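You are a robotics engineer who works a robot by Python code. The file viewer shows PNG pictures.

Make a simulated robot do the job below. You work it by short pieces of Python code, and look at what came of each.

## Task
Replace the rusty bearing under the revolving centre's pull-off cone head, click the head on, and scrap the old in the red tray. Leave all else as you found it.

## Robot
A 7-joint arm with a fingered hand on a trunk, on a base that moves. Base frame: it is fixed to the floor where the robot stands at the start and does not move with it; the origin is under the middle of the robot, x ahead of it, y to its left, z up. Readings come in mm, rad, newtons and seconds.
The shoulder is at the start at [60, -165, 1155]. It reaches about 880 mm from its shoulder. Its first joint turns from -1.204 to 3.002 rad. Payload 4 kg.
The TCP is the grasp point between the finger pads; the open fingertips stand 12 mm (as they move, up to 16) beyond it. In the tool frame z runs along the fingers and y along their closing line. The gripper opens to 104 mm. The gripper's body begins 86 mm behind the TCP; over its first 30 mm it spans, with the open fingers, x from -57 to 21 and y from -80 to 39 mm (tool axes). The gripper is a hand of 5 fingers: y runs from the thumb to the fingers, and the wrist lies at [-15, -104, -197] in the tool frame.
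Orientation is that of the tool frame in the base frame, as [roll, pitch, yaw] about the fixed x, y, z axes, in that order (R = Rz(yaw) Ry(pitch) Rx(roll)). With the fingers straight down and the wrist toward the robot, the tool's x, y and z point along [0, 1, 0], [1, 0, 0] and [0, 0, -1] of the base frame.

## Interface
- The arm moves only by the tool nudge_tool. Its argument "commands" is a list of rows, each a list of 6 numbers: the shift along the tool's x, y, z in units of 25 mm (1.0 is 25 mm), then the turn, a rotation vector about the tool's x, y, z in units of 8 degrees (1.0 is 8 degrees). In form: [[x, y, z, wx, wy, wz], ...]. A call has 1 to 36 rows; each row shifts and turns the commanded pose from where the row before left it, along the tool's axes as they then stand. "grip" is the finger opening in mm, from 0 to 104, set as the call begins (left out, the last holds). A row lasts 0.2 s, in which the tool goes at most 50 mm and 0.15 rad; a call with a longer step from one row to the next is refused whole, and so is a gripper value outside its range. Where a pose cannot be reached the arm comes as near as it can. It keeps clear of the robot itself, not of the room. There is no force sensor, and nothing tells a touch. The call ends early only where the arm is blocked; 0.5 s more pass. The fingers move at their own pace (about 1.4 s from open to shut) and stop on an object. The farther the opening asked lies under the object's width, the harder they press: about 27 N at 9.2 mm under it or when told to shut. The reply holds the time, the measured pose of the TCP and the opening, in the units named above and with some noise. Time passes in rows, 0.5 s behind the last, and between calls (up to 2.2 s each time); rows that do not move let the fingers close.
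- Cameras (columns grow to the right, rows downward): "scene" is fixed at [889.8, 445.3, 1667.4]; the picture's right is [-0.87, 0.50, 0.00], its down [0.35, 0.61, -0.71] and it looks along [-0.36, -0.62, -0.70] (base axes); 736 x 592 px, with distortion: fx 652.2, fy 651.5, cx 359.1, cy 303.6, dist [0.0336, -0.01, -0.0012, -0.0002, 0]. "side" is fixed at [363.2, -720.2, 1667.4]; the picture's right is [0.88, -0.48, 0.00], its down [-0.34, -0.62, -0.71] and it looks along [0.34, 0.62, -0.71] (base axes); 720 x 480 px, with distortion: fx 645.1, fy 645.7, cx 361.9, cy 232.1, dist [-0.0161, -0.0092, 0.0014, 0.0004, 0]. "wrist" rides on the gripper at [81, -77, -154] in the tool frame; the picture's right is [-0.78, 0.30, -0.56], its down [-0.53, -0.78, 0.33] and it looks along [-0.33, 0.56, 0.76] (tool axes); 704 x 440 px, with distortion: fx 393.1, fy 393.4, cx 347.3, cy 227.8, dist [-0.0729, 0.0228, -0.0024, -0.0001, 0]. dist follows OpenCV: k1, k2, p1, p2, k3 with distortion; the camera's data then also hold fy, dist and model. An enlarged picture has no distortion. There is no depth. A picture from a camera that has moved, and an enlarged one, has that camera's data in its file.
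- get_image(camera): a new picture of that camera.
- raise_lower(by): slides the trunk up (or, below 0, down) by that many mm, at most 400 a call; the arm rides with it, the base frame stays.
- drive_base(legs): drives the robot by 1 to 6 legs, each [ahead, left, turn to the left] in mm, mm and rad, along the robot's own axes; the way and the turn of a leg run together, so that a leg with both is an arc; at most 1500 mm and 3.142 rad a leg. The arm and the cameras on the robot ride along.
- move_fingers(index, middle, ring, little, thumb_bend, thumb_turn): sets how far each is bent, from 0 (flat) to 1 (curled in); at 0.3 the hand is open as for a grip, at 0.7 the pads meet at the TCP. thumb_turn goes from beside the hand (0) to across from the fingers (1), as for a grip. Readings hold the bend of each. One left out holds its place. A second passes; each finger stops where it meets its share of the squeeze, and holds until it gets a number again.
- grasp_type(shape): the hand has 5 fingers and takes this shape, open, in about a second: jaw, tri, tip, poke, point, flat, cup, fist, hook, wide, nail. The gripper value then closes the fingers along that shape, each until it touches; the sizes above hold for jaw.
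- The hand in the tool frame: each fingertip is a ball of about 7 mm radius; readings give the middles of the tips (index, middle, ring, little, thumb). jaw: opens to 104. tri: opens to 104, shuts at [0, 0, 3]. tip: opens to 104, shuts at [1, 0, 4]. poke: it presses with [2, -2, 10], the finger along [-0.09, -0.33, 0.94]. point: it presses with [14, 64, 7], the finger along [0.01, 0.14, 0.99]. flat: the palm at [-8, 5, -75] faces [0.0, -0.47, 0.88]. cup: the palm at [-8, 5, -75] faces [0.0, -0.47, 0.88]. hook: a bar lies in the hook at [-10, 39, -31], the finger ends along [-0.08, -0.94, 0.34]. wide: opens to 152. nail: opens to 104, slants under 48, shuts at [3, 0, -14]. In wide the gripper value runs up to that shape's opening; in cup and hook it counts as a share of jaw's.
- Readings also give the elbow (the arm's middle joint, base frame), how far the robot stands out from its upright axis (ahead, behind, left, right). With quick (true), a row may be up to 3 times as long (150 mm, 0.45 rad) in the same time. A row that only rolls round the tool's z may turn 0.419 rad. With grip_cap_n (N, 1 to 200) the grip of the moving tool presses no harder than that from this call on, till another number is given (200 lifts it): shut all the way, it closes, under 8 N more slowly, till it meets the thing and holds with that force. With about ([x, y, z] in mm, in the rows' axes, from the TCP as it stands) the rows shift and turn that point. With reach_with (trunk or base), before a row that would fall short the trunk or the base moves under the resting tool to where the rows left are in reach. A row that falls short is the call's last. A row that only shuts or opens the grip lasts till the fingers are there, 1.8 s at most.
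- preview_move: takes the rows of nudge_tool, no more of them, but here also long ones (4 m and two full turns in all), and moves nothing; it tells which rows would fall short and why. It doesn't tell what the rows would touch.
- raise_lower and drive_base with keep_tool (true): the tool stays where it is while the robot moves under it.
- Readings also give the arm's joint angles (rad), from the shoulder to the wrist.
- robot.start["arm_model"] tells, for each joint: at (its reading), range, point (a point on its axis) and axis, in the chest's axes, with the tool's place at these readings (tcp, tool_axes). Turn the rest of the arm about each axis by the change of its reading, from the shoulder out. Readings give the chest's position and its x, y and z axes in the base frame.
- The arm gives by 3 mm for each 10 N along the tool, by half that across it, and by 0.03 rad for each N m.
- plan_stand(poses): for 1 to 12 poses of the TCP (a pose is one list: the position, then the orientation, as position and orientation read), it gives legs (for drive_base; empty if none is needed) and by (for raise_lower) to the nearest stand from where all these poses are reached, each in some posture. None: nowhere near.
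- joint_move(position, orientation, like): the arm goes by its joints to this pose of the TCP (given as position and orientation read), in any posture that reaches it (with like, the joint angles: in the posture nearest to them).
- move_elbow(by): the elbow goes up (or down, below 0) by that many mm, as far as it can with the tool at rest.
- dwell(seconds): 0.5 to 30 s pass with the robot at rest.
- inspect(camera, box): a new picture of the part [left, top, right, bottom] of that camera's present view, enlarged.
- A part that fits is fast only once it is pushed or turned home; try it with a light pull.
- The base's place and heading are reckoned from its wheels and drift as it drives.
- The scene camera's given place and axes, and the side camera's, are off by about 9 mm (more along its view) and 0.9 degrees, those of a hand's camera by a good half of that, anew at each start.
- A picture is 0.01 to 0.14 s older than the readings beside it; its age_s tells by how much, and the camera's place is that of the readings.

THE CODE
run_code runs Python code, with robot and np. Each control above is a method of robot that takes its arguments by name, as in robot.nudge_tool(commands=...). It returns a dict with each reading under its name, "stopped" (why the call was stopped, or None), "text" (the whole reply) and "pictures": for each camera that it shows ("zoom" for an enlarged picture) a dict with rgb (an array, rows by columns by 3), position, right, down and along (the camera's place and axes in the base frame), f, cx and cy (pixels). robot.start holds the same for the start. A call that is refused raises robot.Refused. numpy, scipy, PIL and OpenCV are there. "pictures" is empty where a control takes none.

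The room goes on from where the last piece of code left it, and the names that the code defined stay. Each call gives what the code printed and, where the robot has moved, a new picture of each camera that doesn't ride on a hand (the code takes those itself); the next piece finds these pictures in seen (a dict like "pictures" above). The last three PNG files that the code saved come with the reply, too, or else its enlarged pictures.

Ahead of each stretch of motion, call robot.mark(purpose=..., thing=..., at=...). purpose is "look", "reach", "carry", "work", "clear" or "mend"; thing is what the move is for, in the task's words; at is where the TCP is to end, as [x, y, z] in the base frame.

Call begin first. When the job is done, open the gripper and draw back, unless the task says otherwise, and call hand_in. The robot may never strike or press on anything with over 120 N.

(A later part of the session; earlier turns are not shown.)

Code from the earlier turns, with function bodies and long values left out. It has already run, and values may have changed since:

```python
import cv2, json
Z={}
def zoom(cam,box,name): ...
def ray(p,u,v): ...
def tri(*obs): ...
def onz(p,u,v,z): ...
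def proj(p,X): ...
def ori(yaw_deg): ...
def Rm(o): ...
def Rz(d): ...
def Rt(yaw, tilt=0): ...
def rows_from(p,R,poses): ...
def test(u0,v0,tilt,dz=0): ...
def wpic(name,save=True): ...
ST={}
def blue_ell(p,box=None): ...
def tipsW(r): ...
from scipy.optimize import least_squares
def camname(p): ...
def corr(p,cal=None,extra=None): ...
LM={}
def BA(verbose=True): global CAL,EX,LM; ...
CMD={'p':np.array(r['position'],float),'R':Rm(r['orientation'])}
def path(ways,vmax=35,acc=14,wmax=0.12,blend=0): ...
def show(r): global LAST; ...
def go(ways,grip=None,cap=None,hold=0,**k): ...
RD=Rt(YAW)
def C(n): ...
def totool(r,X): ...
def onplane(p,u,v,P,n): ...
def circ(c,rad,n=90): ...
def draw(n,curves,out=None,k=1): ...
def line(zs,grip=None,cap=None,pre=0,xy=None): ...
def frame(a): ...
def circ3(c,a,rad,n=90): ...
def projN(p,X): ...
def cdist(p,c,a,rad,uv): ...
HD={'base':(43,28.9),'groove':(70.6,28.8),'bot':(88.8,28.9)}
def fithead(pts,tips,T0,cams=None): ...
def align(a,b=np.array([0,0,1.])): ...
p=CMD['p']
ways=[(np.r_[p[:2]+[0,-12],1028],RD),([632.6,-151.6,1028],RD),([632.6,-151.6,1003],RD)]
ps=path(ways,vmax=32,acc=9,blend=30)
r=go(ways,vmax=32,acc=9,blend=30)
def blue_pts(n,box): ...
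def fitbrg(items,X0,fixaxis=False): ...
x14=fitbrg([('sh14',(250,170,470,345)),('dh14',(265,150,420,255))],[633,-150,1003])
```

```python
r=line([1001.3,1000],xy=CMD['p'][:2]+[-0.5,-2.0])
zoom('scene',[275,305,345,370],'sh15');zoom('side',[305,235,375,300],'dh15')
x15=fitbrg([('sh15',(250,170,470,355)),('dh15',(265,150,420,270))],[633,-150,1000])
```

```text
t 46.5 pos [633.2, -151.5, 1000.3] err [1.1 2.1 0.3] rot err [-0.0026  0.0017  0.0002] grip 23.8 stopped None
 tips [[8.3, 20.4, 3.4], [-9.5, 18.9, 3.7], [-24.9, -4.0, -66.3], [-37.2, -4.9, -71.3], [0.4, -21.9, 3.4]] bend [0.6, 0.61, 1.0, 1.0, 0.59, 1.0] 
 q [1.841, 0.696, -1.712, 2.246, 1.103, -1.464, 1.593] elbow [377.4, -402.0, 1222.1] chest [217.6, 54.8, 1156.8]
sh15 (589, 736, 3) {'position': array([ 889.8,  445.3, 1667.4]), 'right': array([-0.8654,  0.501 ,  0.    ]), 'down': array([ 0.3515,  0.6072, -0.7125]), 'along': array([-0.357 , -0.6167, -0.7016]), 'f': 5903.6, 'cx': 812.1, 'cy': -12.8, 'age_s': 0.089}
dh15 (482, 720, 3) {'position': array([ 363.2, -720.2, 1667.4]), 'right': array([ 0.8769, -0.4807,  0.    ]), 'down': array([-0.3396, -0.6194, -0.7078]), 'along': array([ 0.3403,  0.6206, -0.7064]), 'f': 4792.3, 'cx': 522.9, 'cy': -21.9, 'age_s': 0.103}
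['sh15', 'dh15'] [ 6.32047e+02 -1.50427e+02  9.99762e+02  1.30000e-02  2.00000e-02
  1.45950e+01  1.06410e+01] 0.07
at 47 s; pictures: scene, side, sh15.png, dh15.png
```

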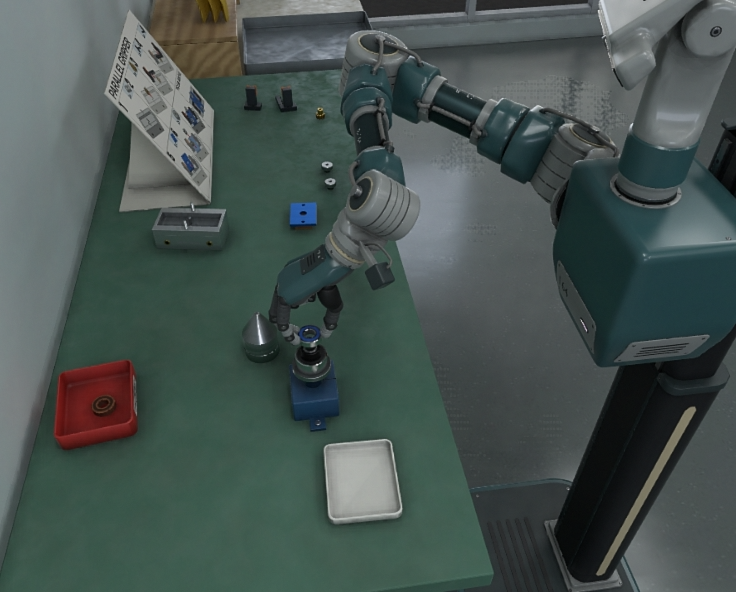

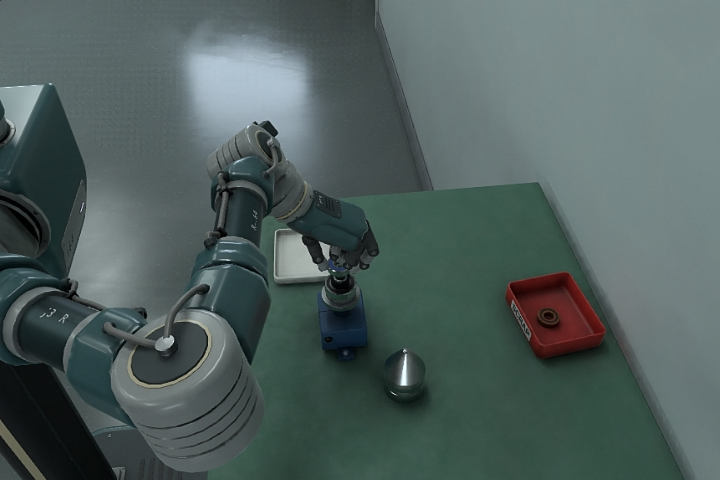

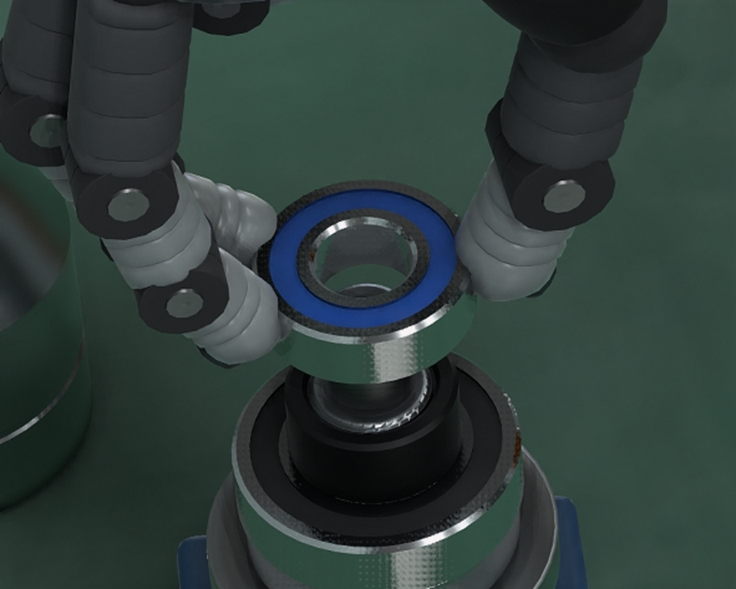

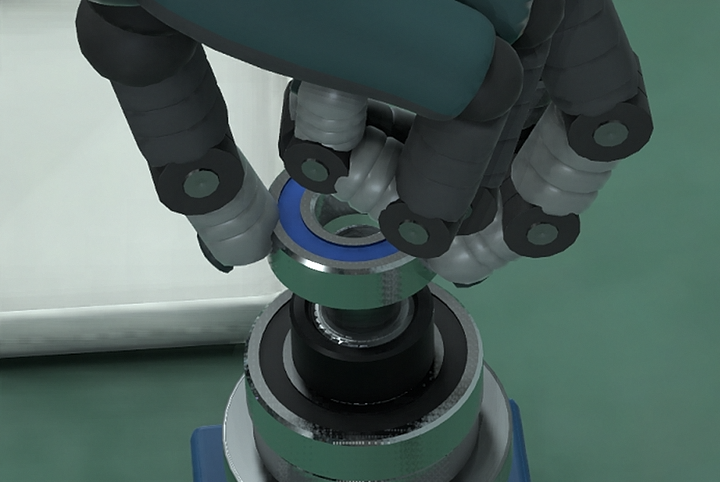

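```python
robot.mark(purpose='work',thing='new bearing',at=[632.6,-150.8,981])
r=line([998.3,996.5,994.5,992,989,986,983,981,979.5],xy=CMD['p'][:2]+[0.35,0])
wpic('w16',False);ST['w16']=r
zoom('wrist',[260,220,440,370],'w16b');zoom('scene',[280,325,345,390],'sh16');zoom('side',[305,245,375,310],'dh16')
x16=fitbrg([('sh16',(220,50,470,260)),('dh16',(265,120,440,270))],[632.5,-150.5,982])
```

```text
t 48.8 pos [633.3, -152.3, 981.3] err [0.9 1.3 1.8] rot err [-0.0023 -0.003  -0.0028] grip 23.4 stopped None
 tips [[9.1, 20.7, 4.2], [-8.5, 19.4, 3.7], [-24.9, -4.0, -66.3], [-37.2, -4.9, -71.3], [-0.8, -22.8, 3.7]] bend [0.6, 0.61, 1.0, 1.0, 0.59, 1.0] 
 q [1.824, 0.691, -1.752, 2.253, 1.054, -1.443, 1.623] elbow [381.1, -402.8, 1218.1] chest [216.6, 55.5, 1153.3]
w16b (442, 704, 3) {'position': array([ 593.8,  -47.4, 1136.4]), 'right': array([-0.0185, -0.8303,  0.557 ]), 'down': array([-0.9196, -0.2045, -0.3355]), 'along': array([ 0.3925, -0.5184, -0.7598]), 'f': 1140.1, 'cx': 343.8, 'cy': 22.5, 'age_s': 0.04}
sh16 (589, 736, 3) {'position': array([ 889.8,  445.3, 1667.4]), 'right': array([-0.8654,  0.501 ,  0.    ]), 'down': array([ 0.3515,  0.6072, -0.7125]), 'along': array([-0.357 , -0.6167, -0.7016]), 'f': 5903.6, 'cx': 789.7, 'cy': -194.3, 'age_s': 0.065}
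dh16 (482, 720, 3) {'position': array([ 363.2, -720.2, 1667.4]), 'right': array([ 0.8769, -0.4807,  0.    ]), 'down': array([-0.3396, -0.6194, -0.7078]), 'along': array([ 0.3403,  0.6206, -0.7064]), 'f': 4792.3, 'cx': 522.9, 'cy': -95.9, 'age_s': 0.08}
['sh16', 'dh16'] [ 6.32336e+02 -1.50526e+02  9.82065e+02  6.00000e-03 -9.00000e-03
  1.46260e+01  1.06420e+01] 0.071
at 49 s; pictures: scene, side, w16b.png, sh16.png, dh16.png
```

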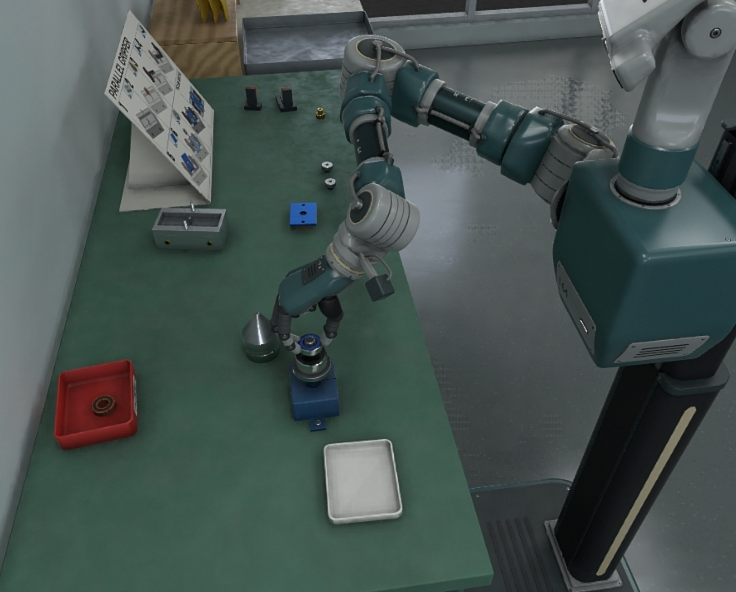

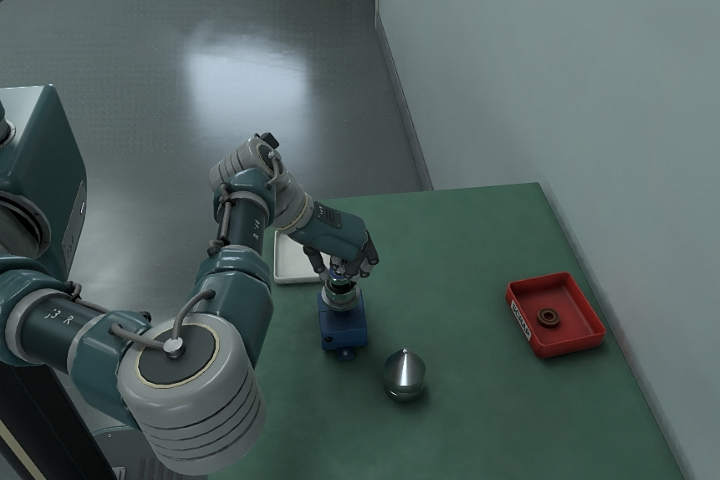

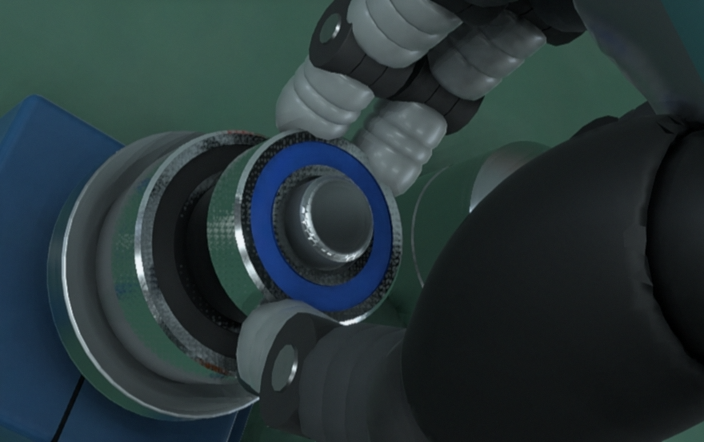

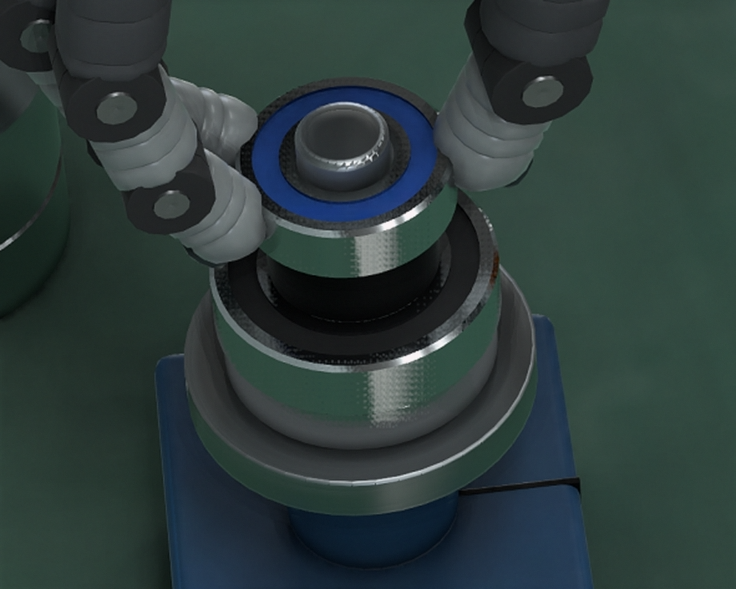

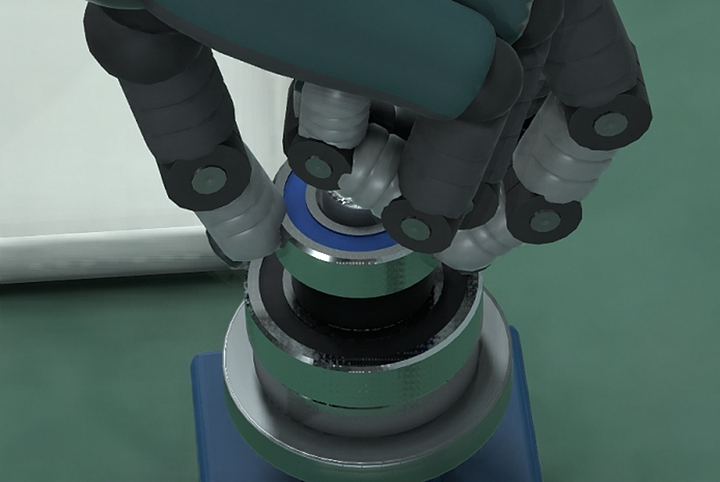

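```python
def go2(ways,grip=None,pre=0,**k):
    poses=path(ways,**k);rows=[[0.]*6]*pre+rows_from(CMD['p'],CMD['R'],poses)
    r=robot.nudge_tool(commands=rows,**({} if grip is None else {'grip':grip}))
    CMD['p'],CMD['R']=poses[-1];show(r)
    if r['stopped']: print(r['text'])
    return r
print(LM['htip'])
HT=LM['htip'].copy()
robot.mark(purpose='clear',thing='new bearing',at=[632.6,-151,1020])
r=go([],grip=82,hold=1)
p=CMD['p'];xy=HT[:2]+[-1.0,-0.6]
ways=[(np.r_[p[:2],1025],RD),(np.r_[xy*.75+p[:2]*.25,1020],RD),(np.r_[xy,975],RD),(np.r_[xy,912],RD)]
print(np.array([q for q,_ in path(ways,vmax=34,acc=11,blend=22)]).round())
robot.mark(purpose='reach',thing='cone head',at=[float(HT[0]),float(HT[1]),884])
r=go2(ways,vmax=34,acc=11,blend=22)
wpic('w17',False);ST['w17']=r
zoom('wrist',[200,190,470,400],'w17b');zoom('scene',[215,280,345,390],'sh17');zoom('side',[355,320,465,410],'dh17')
```

```text
[ 661.96128577 -286.57778016  939.05223841]
t 50.7 pos [631.5, -150.3, 979.8] err [-0.9  3.3  0.3] rot err [-0.0021  0.0002  0.0002] grip 83.3 stopped None
 tips [[9.7, 47.8, 4.0], [-8.2, 47.4, 4.1], [-25.1, -7.3, -55.5], [-36.2, -8.0, -62.4], [-0.3, -48.8, 3.3]] bend [0.38, 0.38, 0.95, 0.96, 0.39, 0.99] 
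 q [1.82, 0.691, -1.754, 2.255, 1.051, -1.442, 1.625] elbow [379.9, -402.5, 1217.4] chest [216.8, 55.5, 1153.2]
[[ 632. -154.  990.]
 [ 633. -155. 1011.]
 [ 637. -173. 1024.]
 [ 644. -207. 1022.]
 [ 651. -239. 1020.]
 [ 656. -265. 1004.]
 [ 660. -283.  976.]
 [ 661. -287.  945.]
 [ 661. -287.  923.]
 [ 661. -287.  912.]]
t 53.2 pos [658.4, -282.2, 912.3] err [-2.6  5.   0.3] rot err [-0.0002 -0.0005  0.0002] grip 83.3 stopped None
 tips [[9.7, 47.8, 4.0], [-8.2, 47.4, 4.1], [-25.1, -7.3, -55.5], [-36.2, -8.0, -62.4], [-0.3, -48.8, 3.3]] bend [0.38, 0.38, 0.95, 0.96, 0.39, 0.99] 
 q [1.656, 0.962, -1.819, 2.059, 0.901, -1.145, 1.288] elbow [301.1, -443.0, 1167.4] chest [217.1, 54.4, 1154.7]
w17b (442, 704, 3) {'position': array([ 618.4, -180.2, 1065.7]), 'right': array([-0.0153, -0.8301,  0.5574]), 'down': array([-0.9207, -0.2057, -0.3316]), 'along': array([ 0.3899, -0.5183, -0.7612]), 'f': 808.1, 'cx': 378.1, 'cy': 78.0, 'age_s': 0.026}
sh17 (589, 736, 3) {'position': array([ 889.8,  445.3, 1667.4]), 'right': array([-0.8654,  0.501 ,  0.    ]), 'down': array([ 0.3515,  0.6072, -0.7125]), 'along': array([-0.357 , -0.6167, -0.7016]), 'f': 3487.3, 'cx': 790.3, 'cy': 126.1, 'age_s': 0.051}
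dh17 (482, 720, 3) {'position': array([ 363.2, -720.2, 1667.4]), 'right': array([ 0.8769, -0.4807,  0.    ]), 'down': array([-0.3396, -0.6194, -0.7078]), 'along': array([ 0.3403,  0.6206, -0.7064]), 'f': 3455.0, 'cx': 102.2, 'cy': -470.1, 'age_s': 0.066}
at 53 s; pictures: scene, side, w17b.png, sh17.png, dh17.png
```

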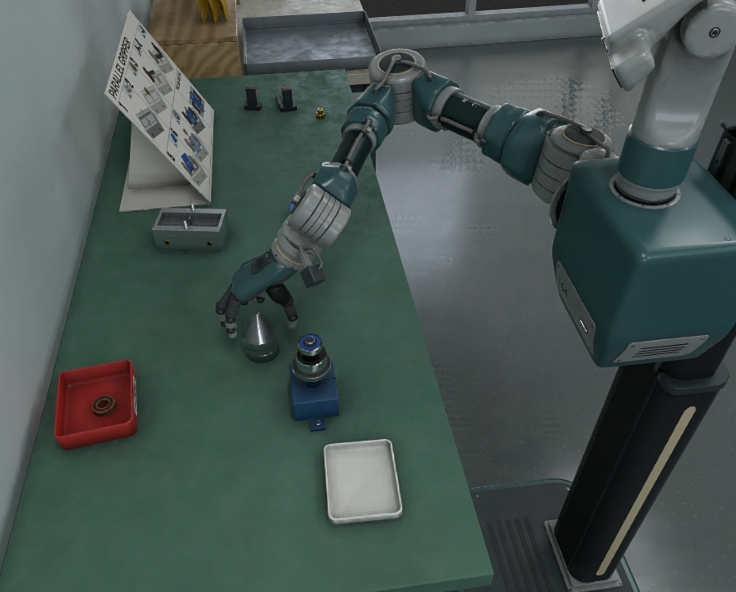

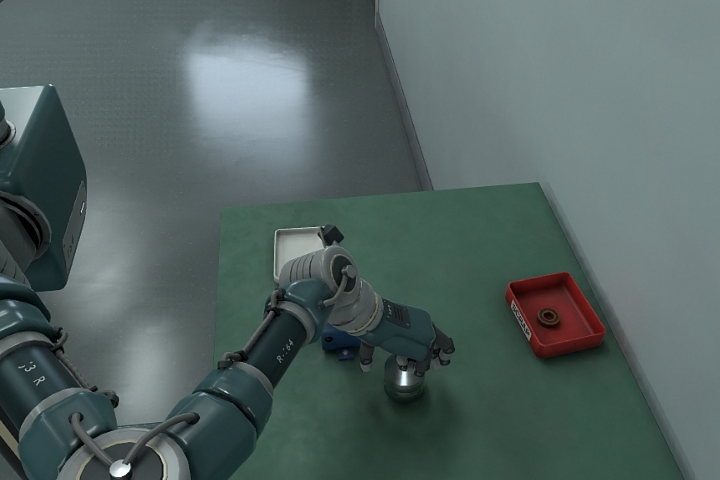

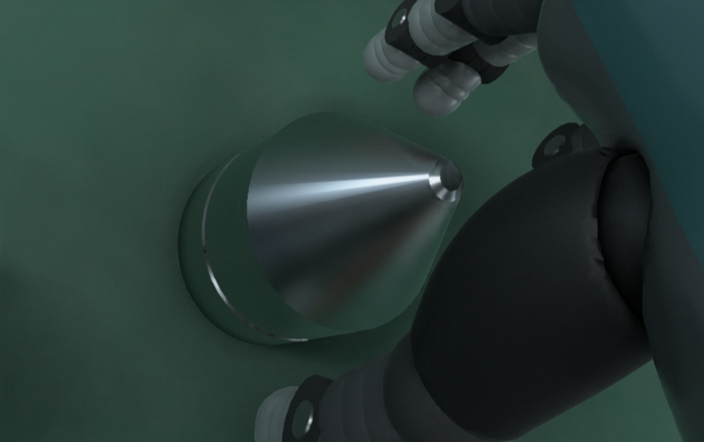

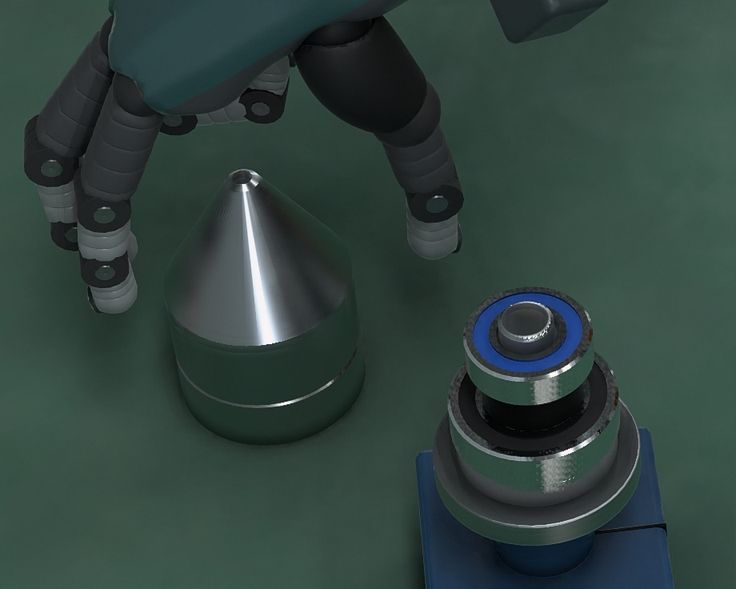

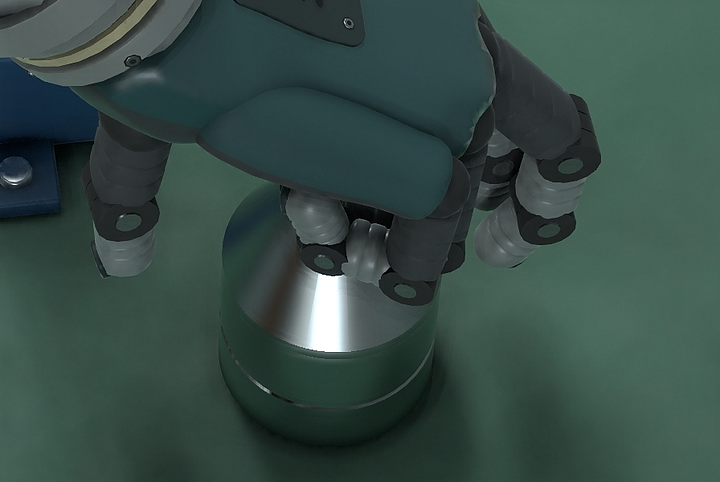

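```python
r=ST['w17']
print(onz(corr(Z['w17b']),451,176,HT[2]),tri((C('sh17'),243,176),(corr(Z['w17b']),451,176)),'tool',totool(r,HT))
Xw=onz(corr(Z['w17b']),451,176,HT[2]);print(totool(r,Xw))
err=np.array(r['position'])-CMD['p']
aim=(Xw[:2]+HT[:2])/2
tgt=np.r_[aim-err[:2],884-err[2]];print(tgt)
r=go([(np.r_[tgt[:2],902],RD),(tgt,RD)],vmax=10,acc=5,blend=4)
wpic('w18',False);ST['w18']=r
zoom('wrist',[200,190,470,400],'w18b');zoom('scene',[215,285,315,370],'sh18')
print(totool(r,HT))
```

```text
[ 662.6 -288.1  939.1] (array([ 661.9, -286.2,  940.3]), [0.7, 0.7]) tool [ -2.7   5.  -26.7]
[ -3.9   6.1 -26.8]
[ 664.84192866 -292.31667024  883.7       ]
t 54.2 pos [664.6, -290.6, 883.3] err [-0.2  1.7 -0.4] rot err [-0.0021  0.0002  0.0002] grip 83.3 stopped None
 tips [[9.7, 47.8, 4.0], [-8.2, 47.4, 4.1], [-25.1, -7.3, -55.5], [-36.2, -8.0, -62.4], [-0.3, -48.8, 3.3]] bend [0.38, 0.38, 0.95, 0.96, 0.39, 0.99] 
 q [1.628, 0.948, -1.861, 2.016, 0.853, -1.089, 1.304] elbow [310.0, -442.8, 1158.5] chest [216.3, 54.0, 1151.1]
w18b (442, 704, 3) {'position': array([ 624.4, -186. , 1038.1]), 'right': array([-0.0149, -0.8312,  0.5558]), 'down': array([-0.9206, -0.2056, -0.3321]), 'along': array([ 0.3902, -0.5166, -0.7621]), 'f': 808.1, 'cx': 378.1, 'cy': 78.0, 'age_s': 0.039}
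sh18 (589, 736, 3) {'position': array([ 889.8,  445.3, 1667.4]), 'right': array([-0.8654,  0.501 ,  0.    ]), 'down': array([ 0.3515,  0.6072, -0.7125]), 'along': array([-0.357 , -0.6167, -0.7016]), 'f': 4516.6, 'cx': 1018.7, 'cy': 128.5, 'age_s': 0.098}
[  2.6  -3.9 -55.8]
at 54 s; pictures: scene, side, w18b.png, sh18.png
```

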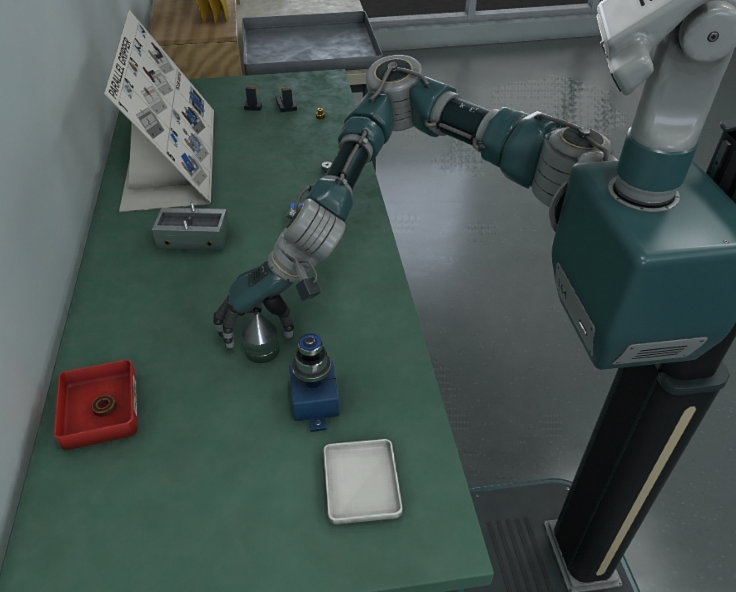

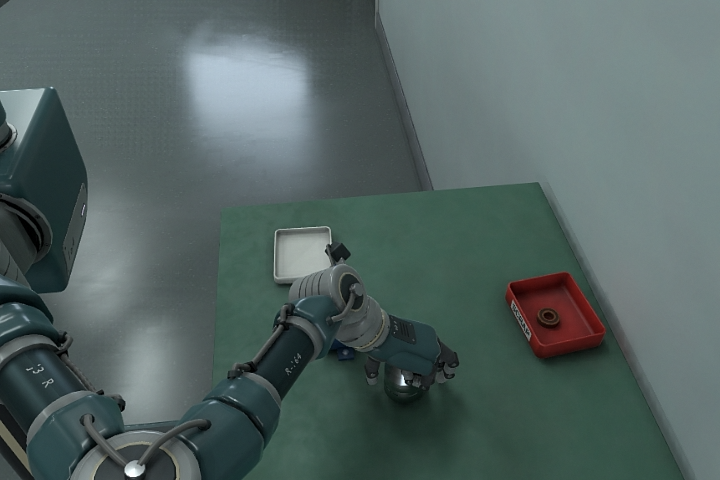

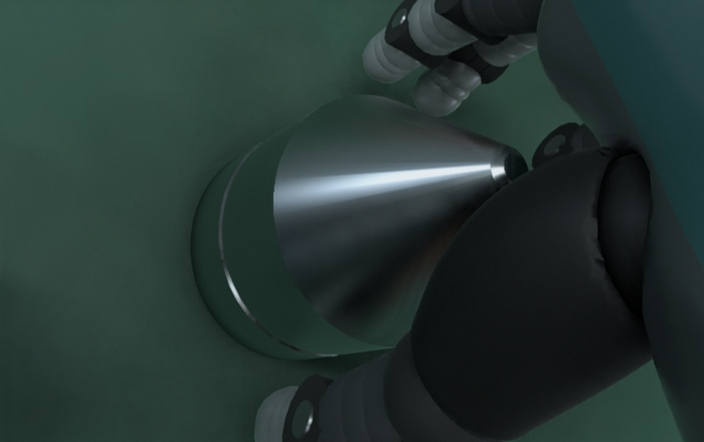

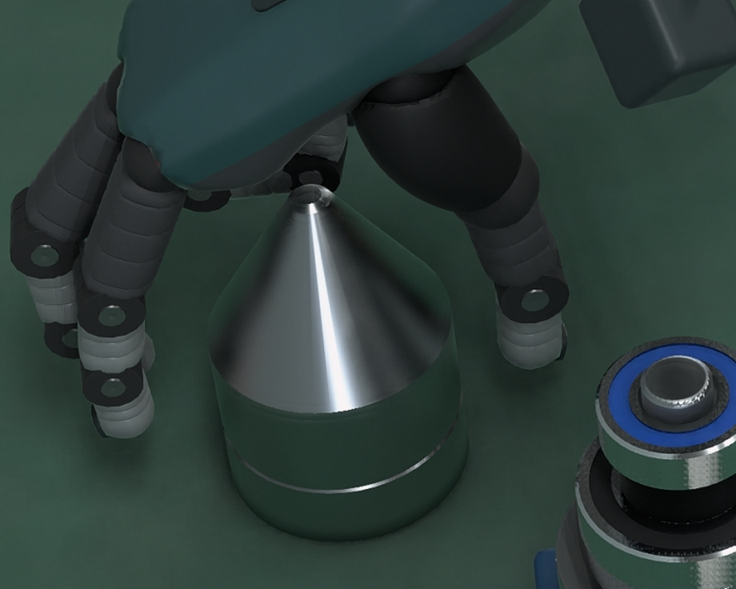

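```python
Xw=onz(corr(Z['w18b']),516,165,HT[2]);print(Xw,totool(r,Xw))
tw=tipsW(r);print([proj(C('sh18'),X).round() for X in tw])
d=(Xw[:2]+HT[:2])/2-np.array(r['position'][:2]);print(d)
r=line([CMD['p'][2]]*2,xy=CMD['p'][:2]+d,grip=68)
r=go([],grip=30,hold=1)
wpic('w19',False);ST['w19']=r
zoom('wrist',[200,190,470,400],'w19b');zoom('scene',[215,285,315,370],'sh19');zoom('side',[355,320,465,410],'dh19')
```

```text
[ 663.1 -286.8  939.1] [  2.9  -2.8 -55.8]
[array([117., 414.]), array([119., 360.]), array([320., 111.]), array([318.,  58.]), array([521., 342.])]
[-2.06935711  3.91110992]
t 55.1 pos [663.5, -286.0, 883.9] err [0.7 2.4 0.2] rot err [-0.0021  0.0002  0.0002] grip 70.5 stopped None
 tips [[9.3, 42.0, 4.2], [-9.1, 41.4, 4.1], [-25.1, -7.3, -55.5], [-36.2, -8.0, -62.4], [-0.2, -42.7, 2.3]] bend [0.42, 0.44, 0.95, 0.96, 0.43, 0.99] 
 q [1.625, 0.944, -1.859, 2.026, 0.846, -1.1, 1.316] elbow [309.2, -443.5, 1155.7] chest [216.3, 54.0, 1151.1]
t 56.4 pos [663.5, -285.7, 884.1] err [0.7 2.7 0.4] rot err [-0.0021  0.0002  0.0002] grip 44.9 stopped None
 tips [[9.3, 31.2, 4.5], [-8.7, 32.6, 3.8], [-25.2, -7.2, -60.4], [-35.0, -8.6, -66.3], [0.0, -32.6, 3.6]] bend [0.51, 0.51, 0.98, 0.99, 0.55, 1.0] 
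 q [1.627, 0.944, -1.859, 2.028, 0.846, -1.1, 1.316] elbow [309.2, -443.5, 1155.7] chest [216.4, 54.0, 1151.1]
w19b (442, 704, 3) {'position': array([ 623.7, -181.3, 1038.3]), 'right': array([-0.0164, -0.8296,  0.5581]), 'down': array([-0.9205, -0.2053, -0.3324]), 'along': array([ 0.3903, -0.5192, -0.7603]), 'f': 808.1, 'cx': 378.1, 'cy': 78.0, 'age_s': 0.016}
sh19 (589, 736, 3) {'position': array([ 889.8,  445.3, 1667.4]), 'right': array([-0.8654,  0.501 ,  0.    ]), 'down': array([ 0.3515,  0.6072, -0.7125]), 'along': array([-0.357 , -0.6167, -0.7016]), 'f': 4516.6, 'cx': 1018.7, 'cy': 128.5, 'age_s': 0.108}
dh19 (482, 720, 3) {'position': array([ 363.2, -720.2, 1667.4]), 'right': array([ 0.8769, -0.4807,  0.    ]), 'down': array([-0.3396, -0.6194, -0.7078]), 'along': array([ 0.3403,  0.6206, -0.7064]), 'f': 3455.0, 'cx': 102.2, 'cy': -470.1, 'age_s': 0.056}
at 56 s; pictures: scene, side, w19b.png, sh19.png, dh19.png
```

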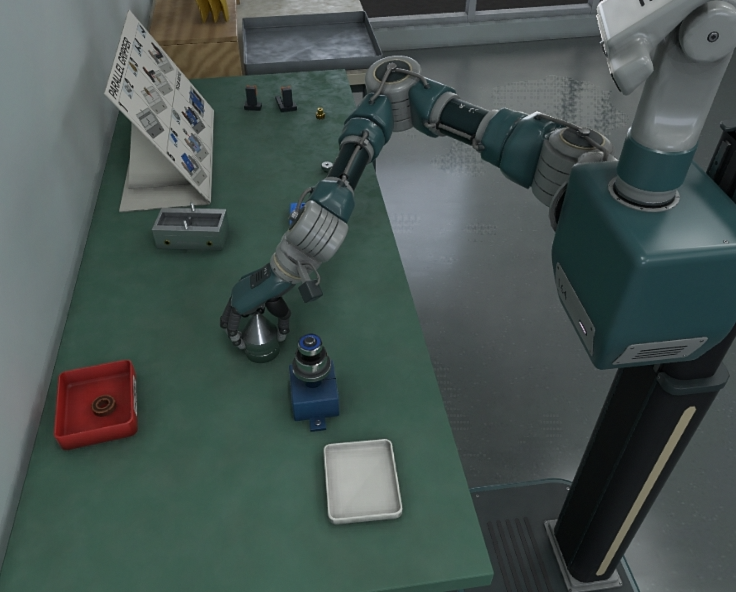

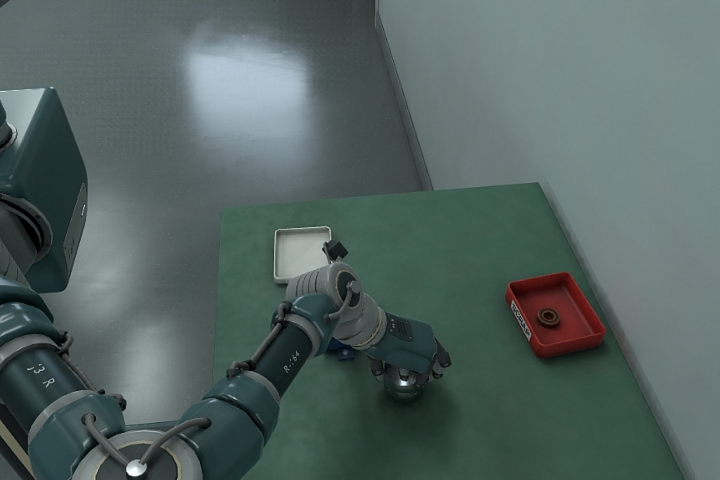

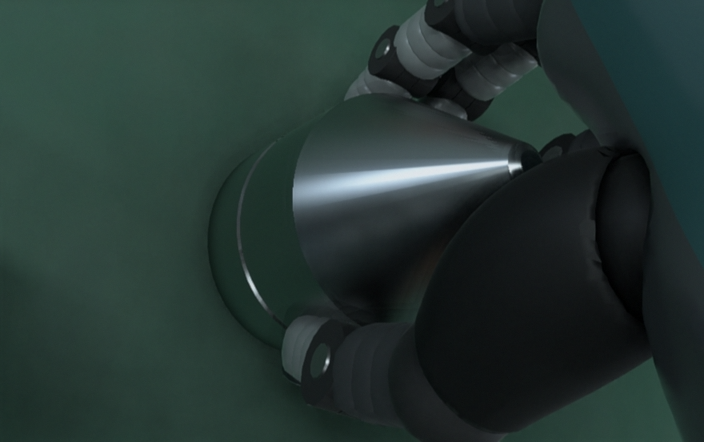

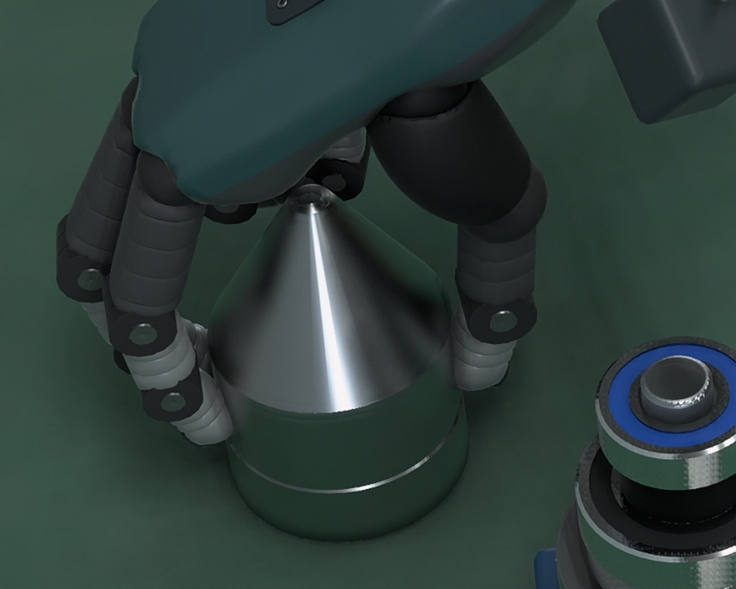

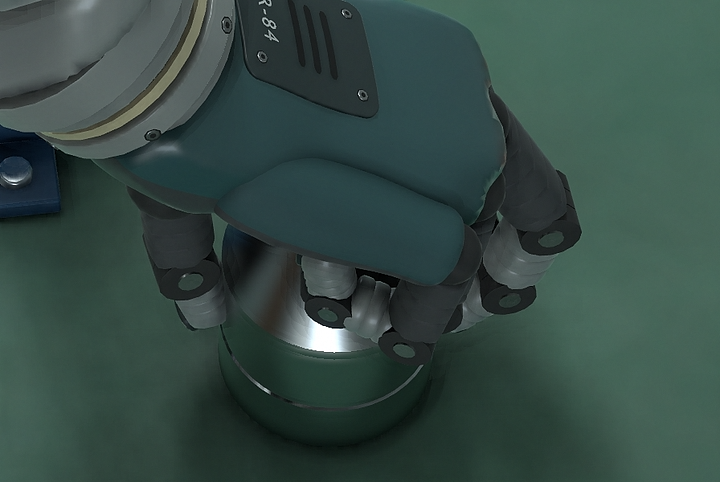

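```python
p=CMD['p'];xy=np.array([632.5,-152.3])
ways=[(np.r_[p[:2],1048],RD),(np.r_[xy,1048],RD),(np.r_[xy,1026],RD)]
print(np.array([q for q,_ in path(ways,vmax=30,acc=7,blend=30)]).round())
robot.mark(purpose='carry',thing='cone head',at=[632.5,-150.6,995])
r=go2(ways,pre=1,vmax=30,acc=7,blend=30)
wpic('w20',False);ST['w20']=r
zoom('wrist',[180,190,470,400],'w20b');zoom('scene',[265,275,360,380],'sh20');zoom('side',[290,215,390,315],'dh20')
```

```text
[[ 663. -288.  890.]
 [ 663. -288.  903.]
 [ 663. -288.  923.]
 [ 663. -288.  949.]
 [ 663. -288.  977.]
 [ 663. -288. 1005.]
 [ 662. -287. 1031.]
 [ 659. -274. 1045.]
 [ 654. -249. 1048.]
 [ 648. -222. 1048.]
 [ 642. -194. 1048.]
 [ 637. -170. 1047.]
 [ 633. -156. 1042.]
 [ 632. -152. 1032.]
 [ 632. -152. 1026.]]
t 60.0 pos [630.9, -151.1, 1026.6] err [-1.6  1.2  0.6] rot err [-0.0021  0.0002  0.0002] grip 43.1 stopped None
 tips [[8.6, 31.0, 4.6], [-8.7, 32.6, 3.8], [-24.6, -5.2, -65.2], [-37.0, -6.2, -70.8], [0.0, -32.6, 3.6]] bend [0.51, 0.51, 1.0, 1.0, 0.55, 1.0] 
 q [1.915, 0.696, -1.688, 2.234, 1.194, -1.477, 1.566] elbow [371.3, -401.9, 1243.9] chest [218.4, 54.3, 1155.4]
w20b (442, 704, 3) {'position': array([ 592.9,  -47.1, 1181.5]), 'right': array([-0.0151, -0.8299,  0.5576]), 'down': array([-0.9209, -0.2057, -0.3311]), 'along': array([ 0.3896, -0.5185, -0.7612]), 'f': 806.2, 'cx': 399.5, 'cy': 78.0, 'age_s': 0.021}
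sh20 (589, 736, 3) {'position': array([ 889.8,  445.3, 1667.4]), 'right': array([-0.8654,  0.501 ,  0.    ]), 'down': array([ 0.3515,  0.6072, -0.7125]), 'along': array([-0.357 , -0.6167, -0.7016]), 'f': 3654.4, 'cx': 628.8, 'cy': 160.4, 'age_s': 0.08}
dh20 (482, 720, 3) {'position': array([ 363.2, -720.2, 1667.4]), 'right': array([ 0.8769, -0.4807,  0.    ]), 'down': array([-0.3396, -0.6194, -0.7078]), 'along': array([ 0.3403,  0.6206, -0.7064]), 'f': 3113.2, 'cx': 465.6, 'cy': 82.3, 'age_s': 0.095}
at 60 s; pictures: scene, side, w20b.png, sh20.png, dh20.png
```

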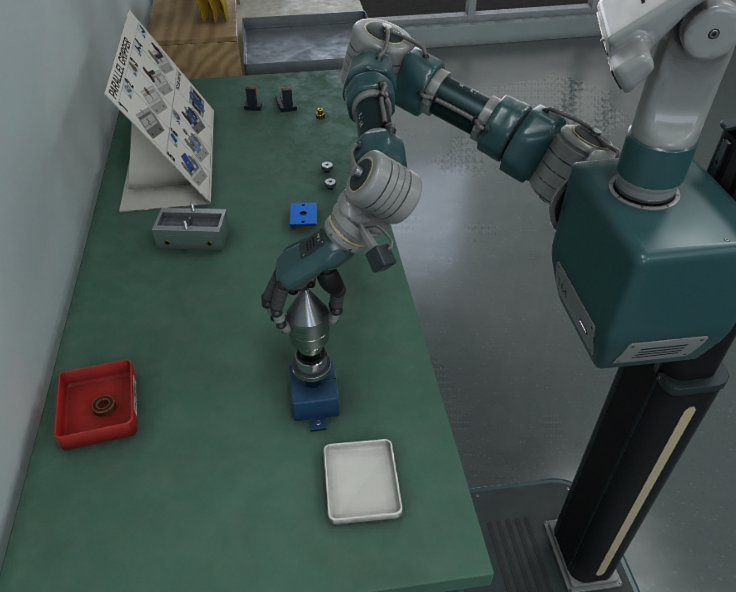

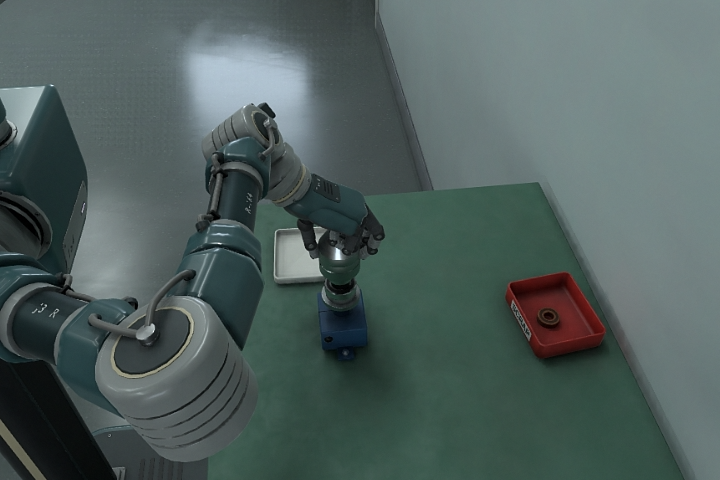

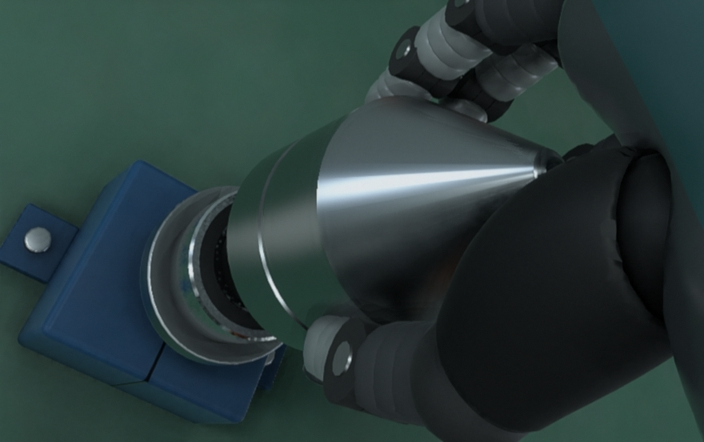

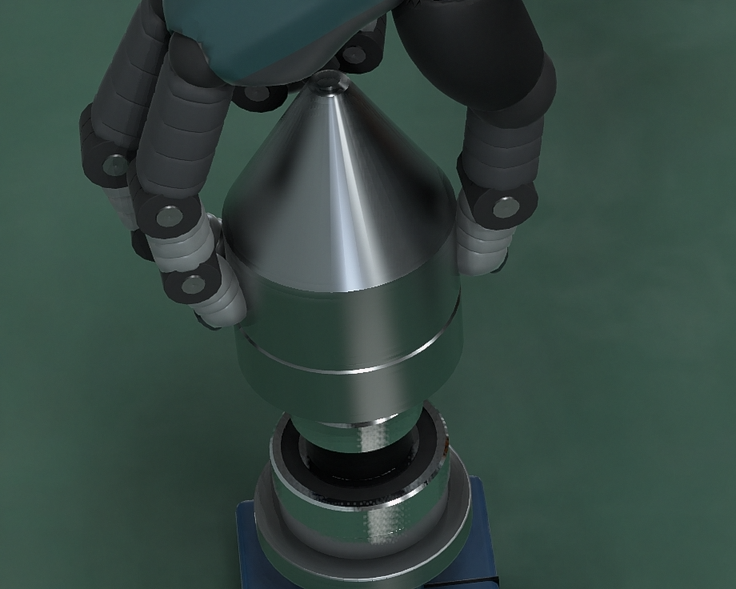

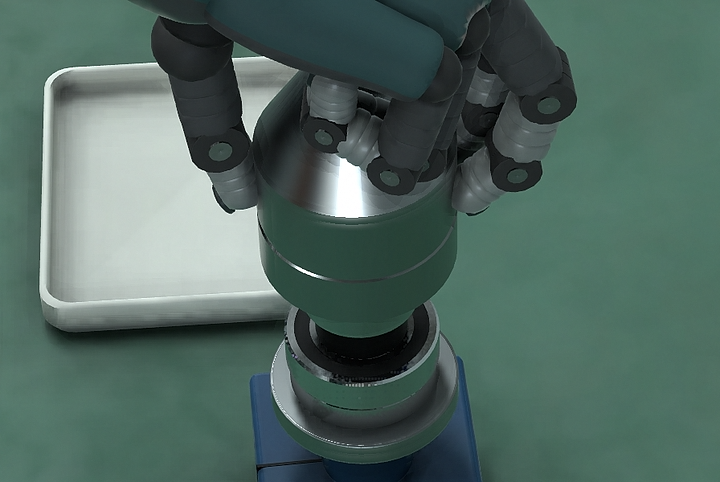

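```python
from scipy.ndimage import map_coordinates,gaussian_filter
def snap(n,c,a,rad,kind,win=4,span=65):
    p=C(n);im=gaussian_filter(Z[n]['rgb'].astype(float),(.8,.8,0))
    e1,e2,a=frame(a);v=p['position']-c;v-=a*(v@a);v/=np.linalg.norm(v);w=np.cross(a,v);out=[]
    for t in np.radians(np.linspace(-span,span,33)):
        X=c+rad*(np.cos(t)*v+np.sin(t)*w);Y=c+rad*(np.cos(t+.01)*v+np.sin(t+.01)*w);A=projN(p,[X,Y]);tt=A[1]-A[0];tt/=np.linalg.norm(tt);nn=np.array([-tt[1],tt[0]])
        s=np.arange(-win-2,win+2.01,.25)
        pr=np.mean([[map_coordinates(im[...,ch],[(A[0]+k*tt)[1]+s*nn[1],(A[0]+k*tt)[0]+s*nn[0]],order=1,mode='nearest') for ch in range(3)] for k in(-2,-1,0,1,2)],0)
        if kind=='ridge': g=pr.mean(0);sc=g[8:-8]-(g[:-16]+g[16:])/2
        else: sc=np.linalg.norm(pr[:,12:-4]-pr[:,4:-12],axis=0)
        i=np.argmax(sc)
        if sc[i]>(3 if kind=='ridge' else 6) and 0<i<len(sc)-1: out.append(tuple(A[0]+s[8:-8][i]*nn))
    return out
def autohead(names,tips,T,a=np.array([0,0,1.]),keys=('base','groove','bot'),wins=(7,3)):
    for win in wins:
        pts=[(n,k,snap(n,T-a*HD[k][0],a,HD[k][1],'ridge' if k=='groove' else 'edge',win)) for n in names for k in keys]
        T,a=fithead(pts,tips,T)
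    return T,a
print('seated');Ts,as_=autohead(['s3','d3'],[('s3',354,43),('d3',353,34)],LM['tip'],keys=('base','groove'))
print('on table');Tt,at=autohead(['sh17','dhd'],[('sh17',243,176),('dhd',368,68)],HT)
print('now');T20,a20=autohead(['sh20','dh20'],[('sh20',329,79)],np.array([631,-151.5,1081.]))
T20w,a20w=autohead(['sh20','dh20','w20b'],[('sh20',329,79)],T20,a20,wins=(5,3))
for n in ['sh20','dh20','w20b']: draw(n,[circ3(T20-a20*d,a20,rr) for d,rr in HD.values()])
```

```text
seated
tip [ 632.6 -150.5 1024.8] axis [ 0.003 -0.     1.   ] bottom [ 632.3 -150.5  936. ] rms 0.13
tip [ 632.6 -150.5 1024.8] axis [ 0.004 -0.001  1.   ] bottom [ 632.3 -150.4  936. ] rms 0.11
on table
tip [ 662.  -286.3  939.1] axis [0.006 0.002 1.   ] bottom [ 661.4 -286.4  850.3] rms 0.25
tip [ 662.  -286.3  939.1] axis [0.005 0.001 1.   ] bottom [ 661.5 -286.4  850.3] rms 0.11
now
tip [ 631.1 -153.6 1082.3] axis [-0.01  -0.024  1.   ] bottom [ 631.9 -151.4  993.5] rms 0.56
tip [ 631.4 -153.9 1082.4] axis [-0.006 -0.029  1.   ] bottom [ 631.9 -151.3  993.7] rms 0.19
tip [ 631.3 -153.9 1082.5] axis [-0.008 -0.027  1.   ] bottom [ 632.  -151.5  993.7] rms 0.24
tip [ 631.3 -153.9 1082.5] axis [-0.008 -0.027  1.   ] bottom [ 632.  -151.5  993.7] rms 0.18
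at 60 s; pictures: sh20_o.png, dh20_o.png, w20b_o.png
```

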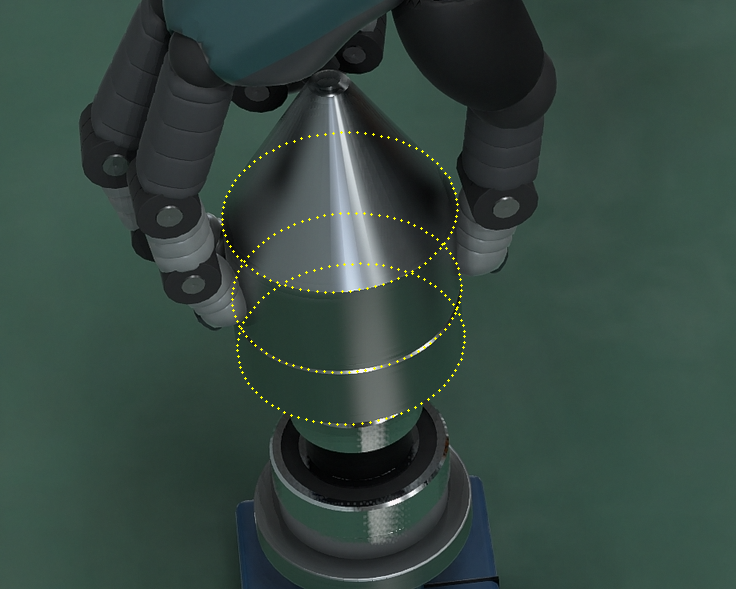

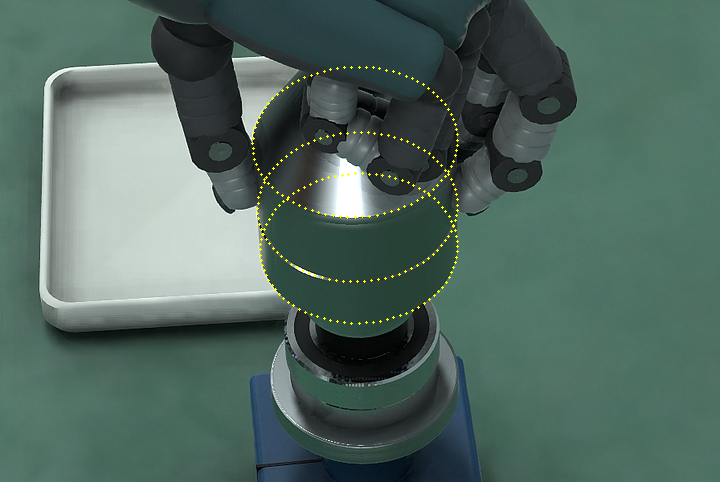

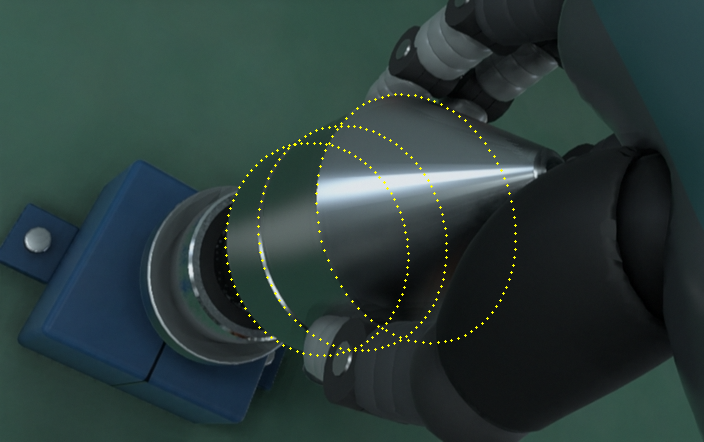

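```python
def headmove(T,a,bottom_z,extra=np.zeros(3)):
    A=align(a,as_);b=T-a*88.8;bt=np.r_[(Ts-as_*88.8)[:2],bottom_z]
    P=np.array(LAST['position']);newP=bt+A@(P-b)
    return CMD['p']+(newP-P)+extra,A@CMD['R']
q,RH=headmove((T20+T20w)/2,(a20+a20w)/np.linalg.norm(a20+a20w),965,np.array([-0.6,-0.3,0]));print(q,CMD['p'])
r=go([(np.r_[q[:2],q[2]+18],RH),(q,RH)],vmax=9,acc=4,blend=4)
wpic('w21',False);ST['w21']=r
zoom('wrist',[180,190,470,400],'w21b');zoom('scene',[265,290,360,395],'sh21');zoom('side',[290,225,390,325],'dh21')
```

```text
[ 632.59163443 -150.70467275  997.29302638] [ 632.5 -152.3 1026. ]
t 61.3 pos [632.7, -149.2, 996.2] err [ 0.1  1.5 -1.1] rot err [-0.0017  0.0022  0.    ] grip 43.1 stopped None
 tips [[8.6, 31.0, 4.6], [-8.7, 32.6, 3.8], [-24.6, -5.2, -65.2], [-37.0, -6.2, -70.8], [0.0, -32.6, 3.6]] bend [0.51, 0.51, 1.0, 1.0, 0.55, 1.0] 
 q [1.868, 0.667, -1.744, 2.243, 1.108, -1.473, 1.609] elbow [384.6, -397.2, 1230.0] chest [219.3, 55.2, 1155.4]
w21b (442, 704, 3) {'position': array([ 595. ,  -41.7, 1148. ]), 'right': array([-0.0099, -0.8146,  0.5799]), 'down': array([-0.9241, -0.2142, -0.3167]), 'along': array([ 0.3822, -0.539 , -0.7506]), 'f': 806.2, 'cx': 399.5, 'cy': 78.0, 'age_s': 0.017}
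sh21 (589, 736, 3) {'position': array([ 889.8,  445.3, 1667.4]), 'right': array([-0.8654,  0.501 ,  0.    ]), 'down': array([ 0.3515,  0.6072, -0.7125]), 'along': array([-0.357 , -0.6167, -0.7016]), 'f': 3654.4, 'cx': 628.8, 'cy': 76.2, 'age_s': 0.11}
dh21 (482, 720, 3) {'position': array([ 363.2, -720.2, 1667.4]), 'right': array([ 0.8769, -0.4807,  0.    ]), 'down': array([-0.3396, -0.6194, -0.7078]), 'along': array([ 0.3403,  0.6206, -0.7064]), 'f': 3113.2, 'cx': 465.6, 'cy': 34.2, 'age_s': 0.057}
at 61 s; pictures: scene, side, w21b.png, sh21.png, dh21.png
```

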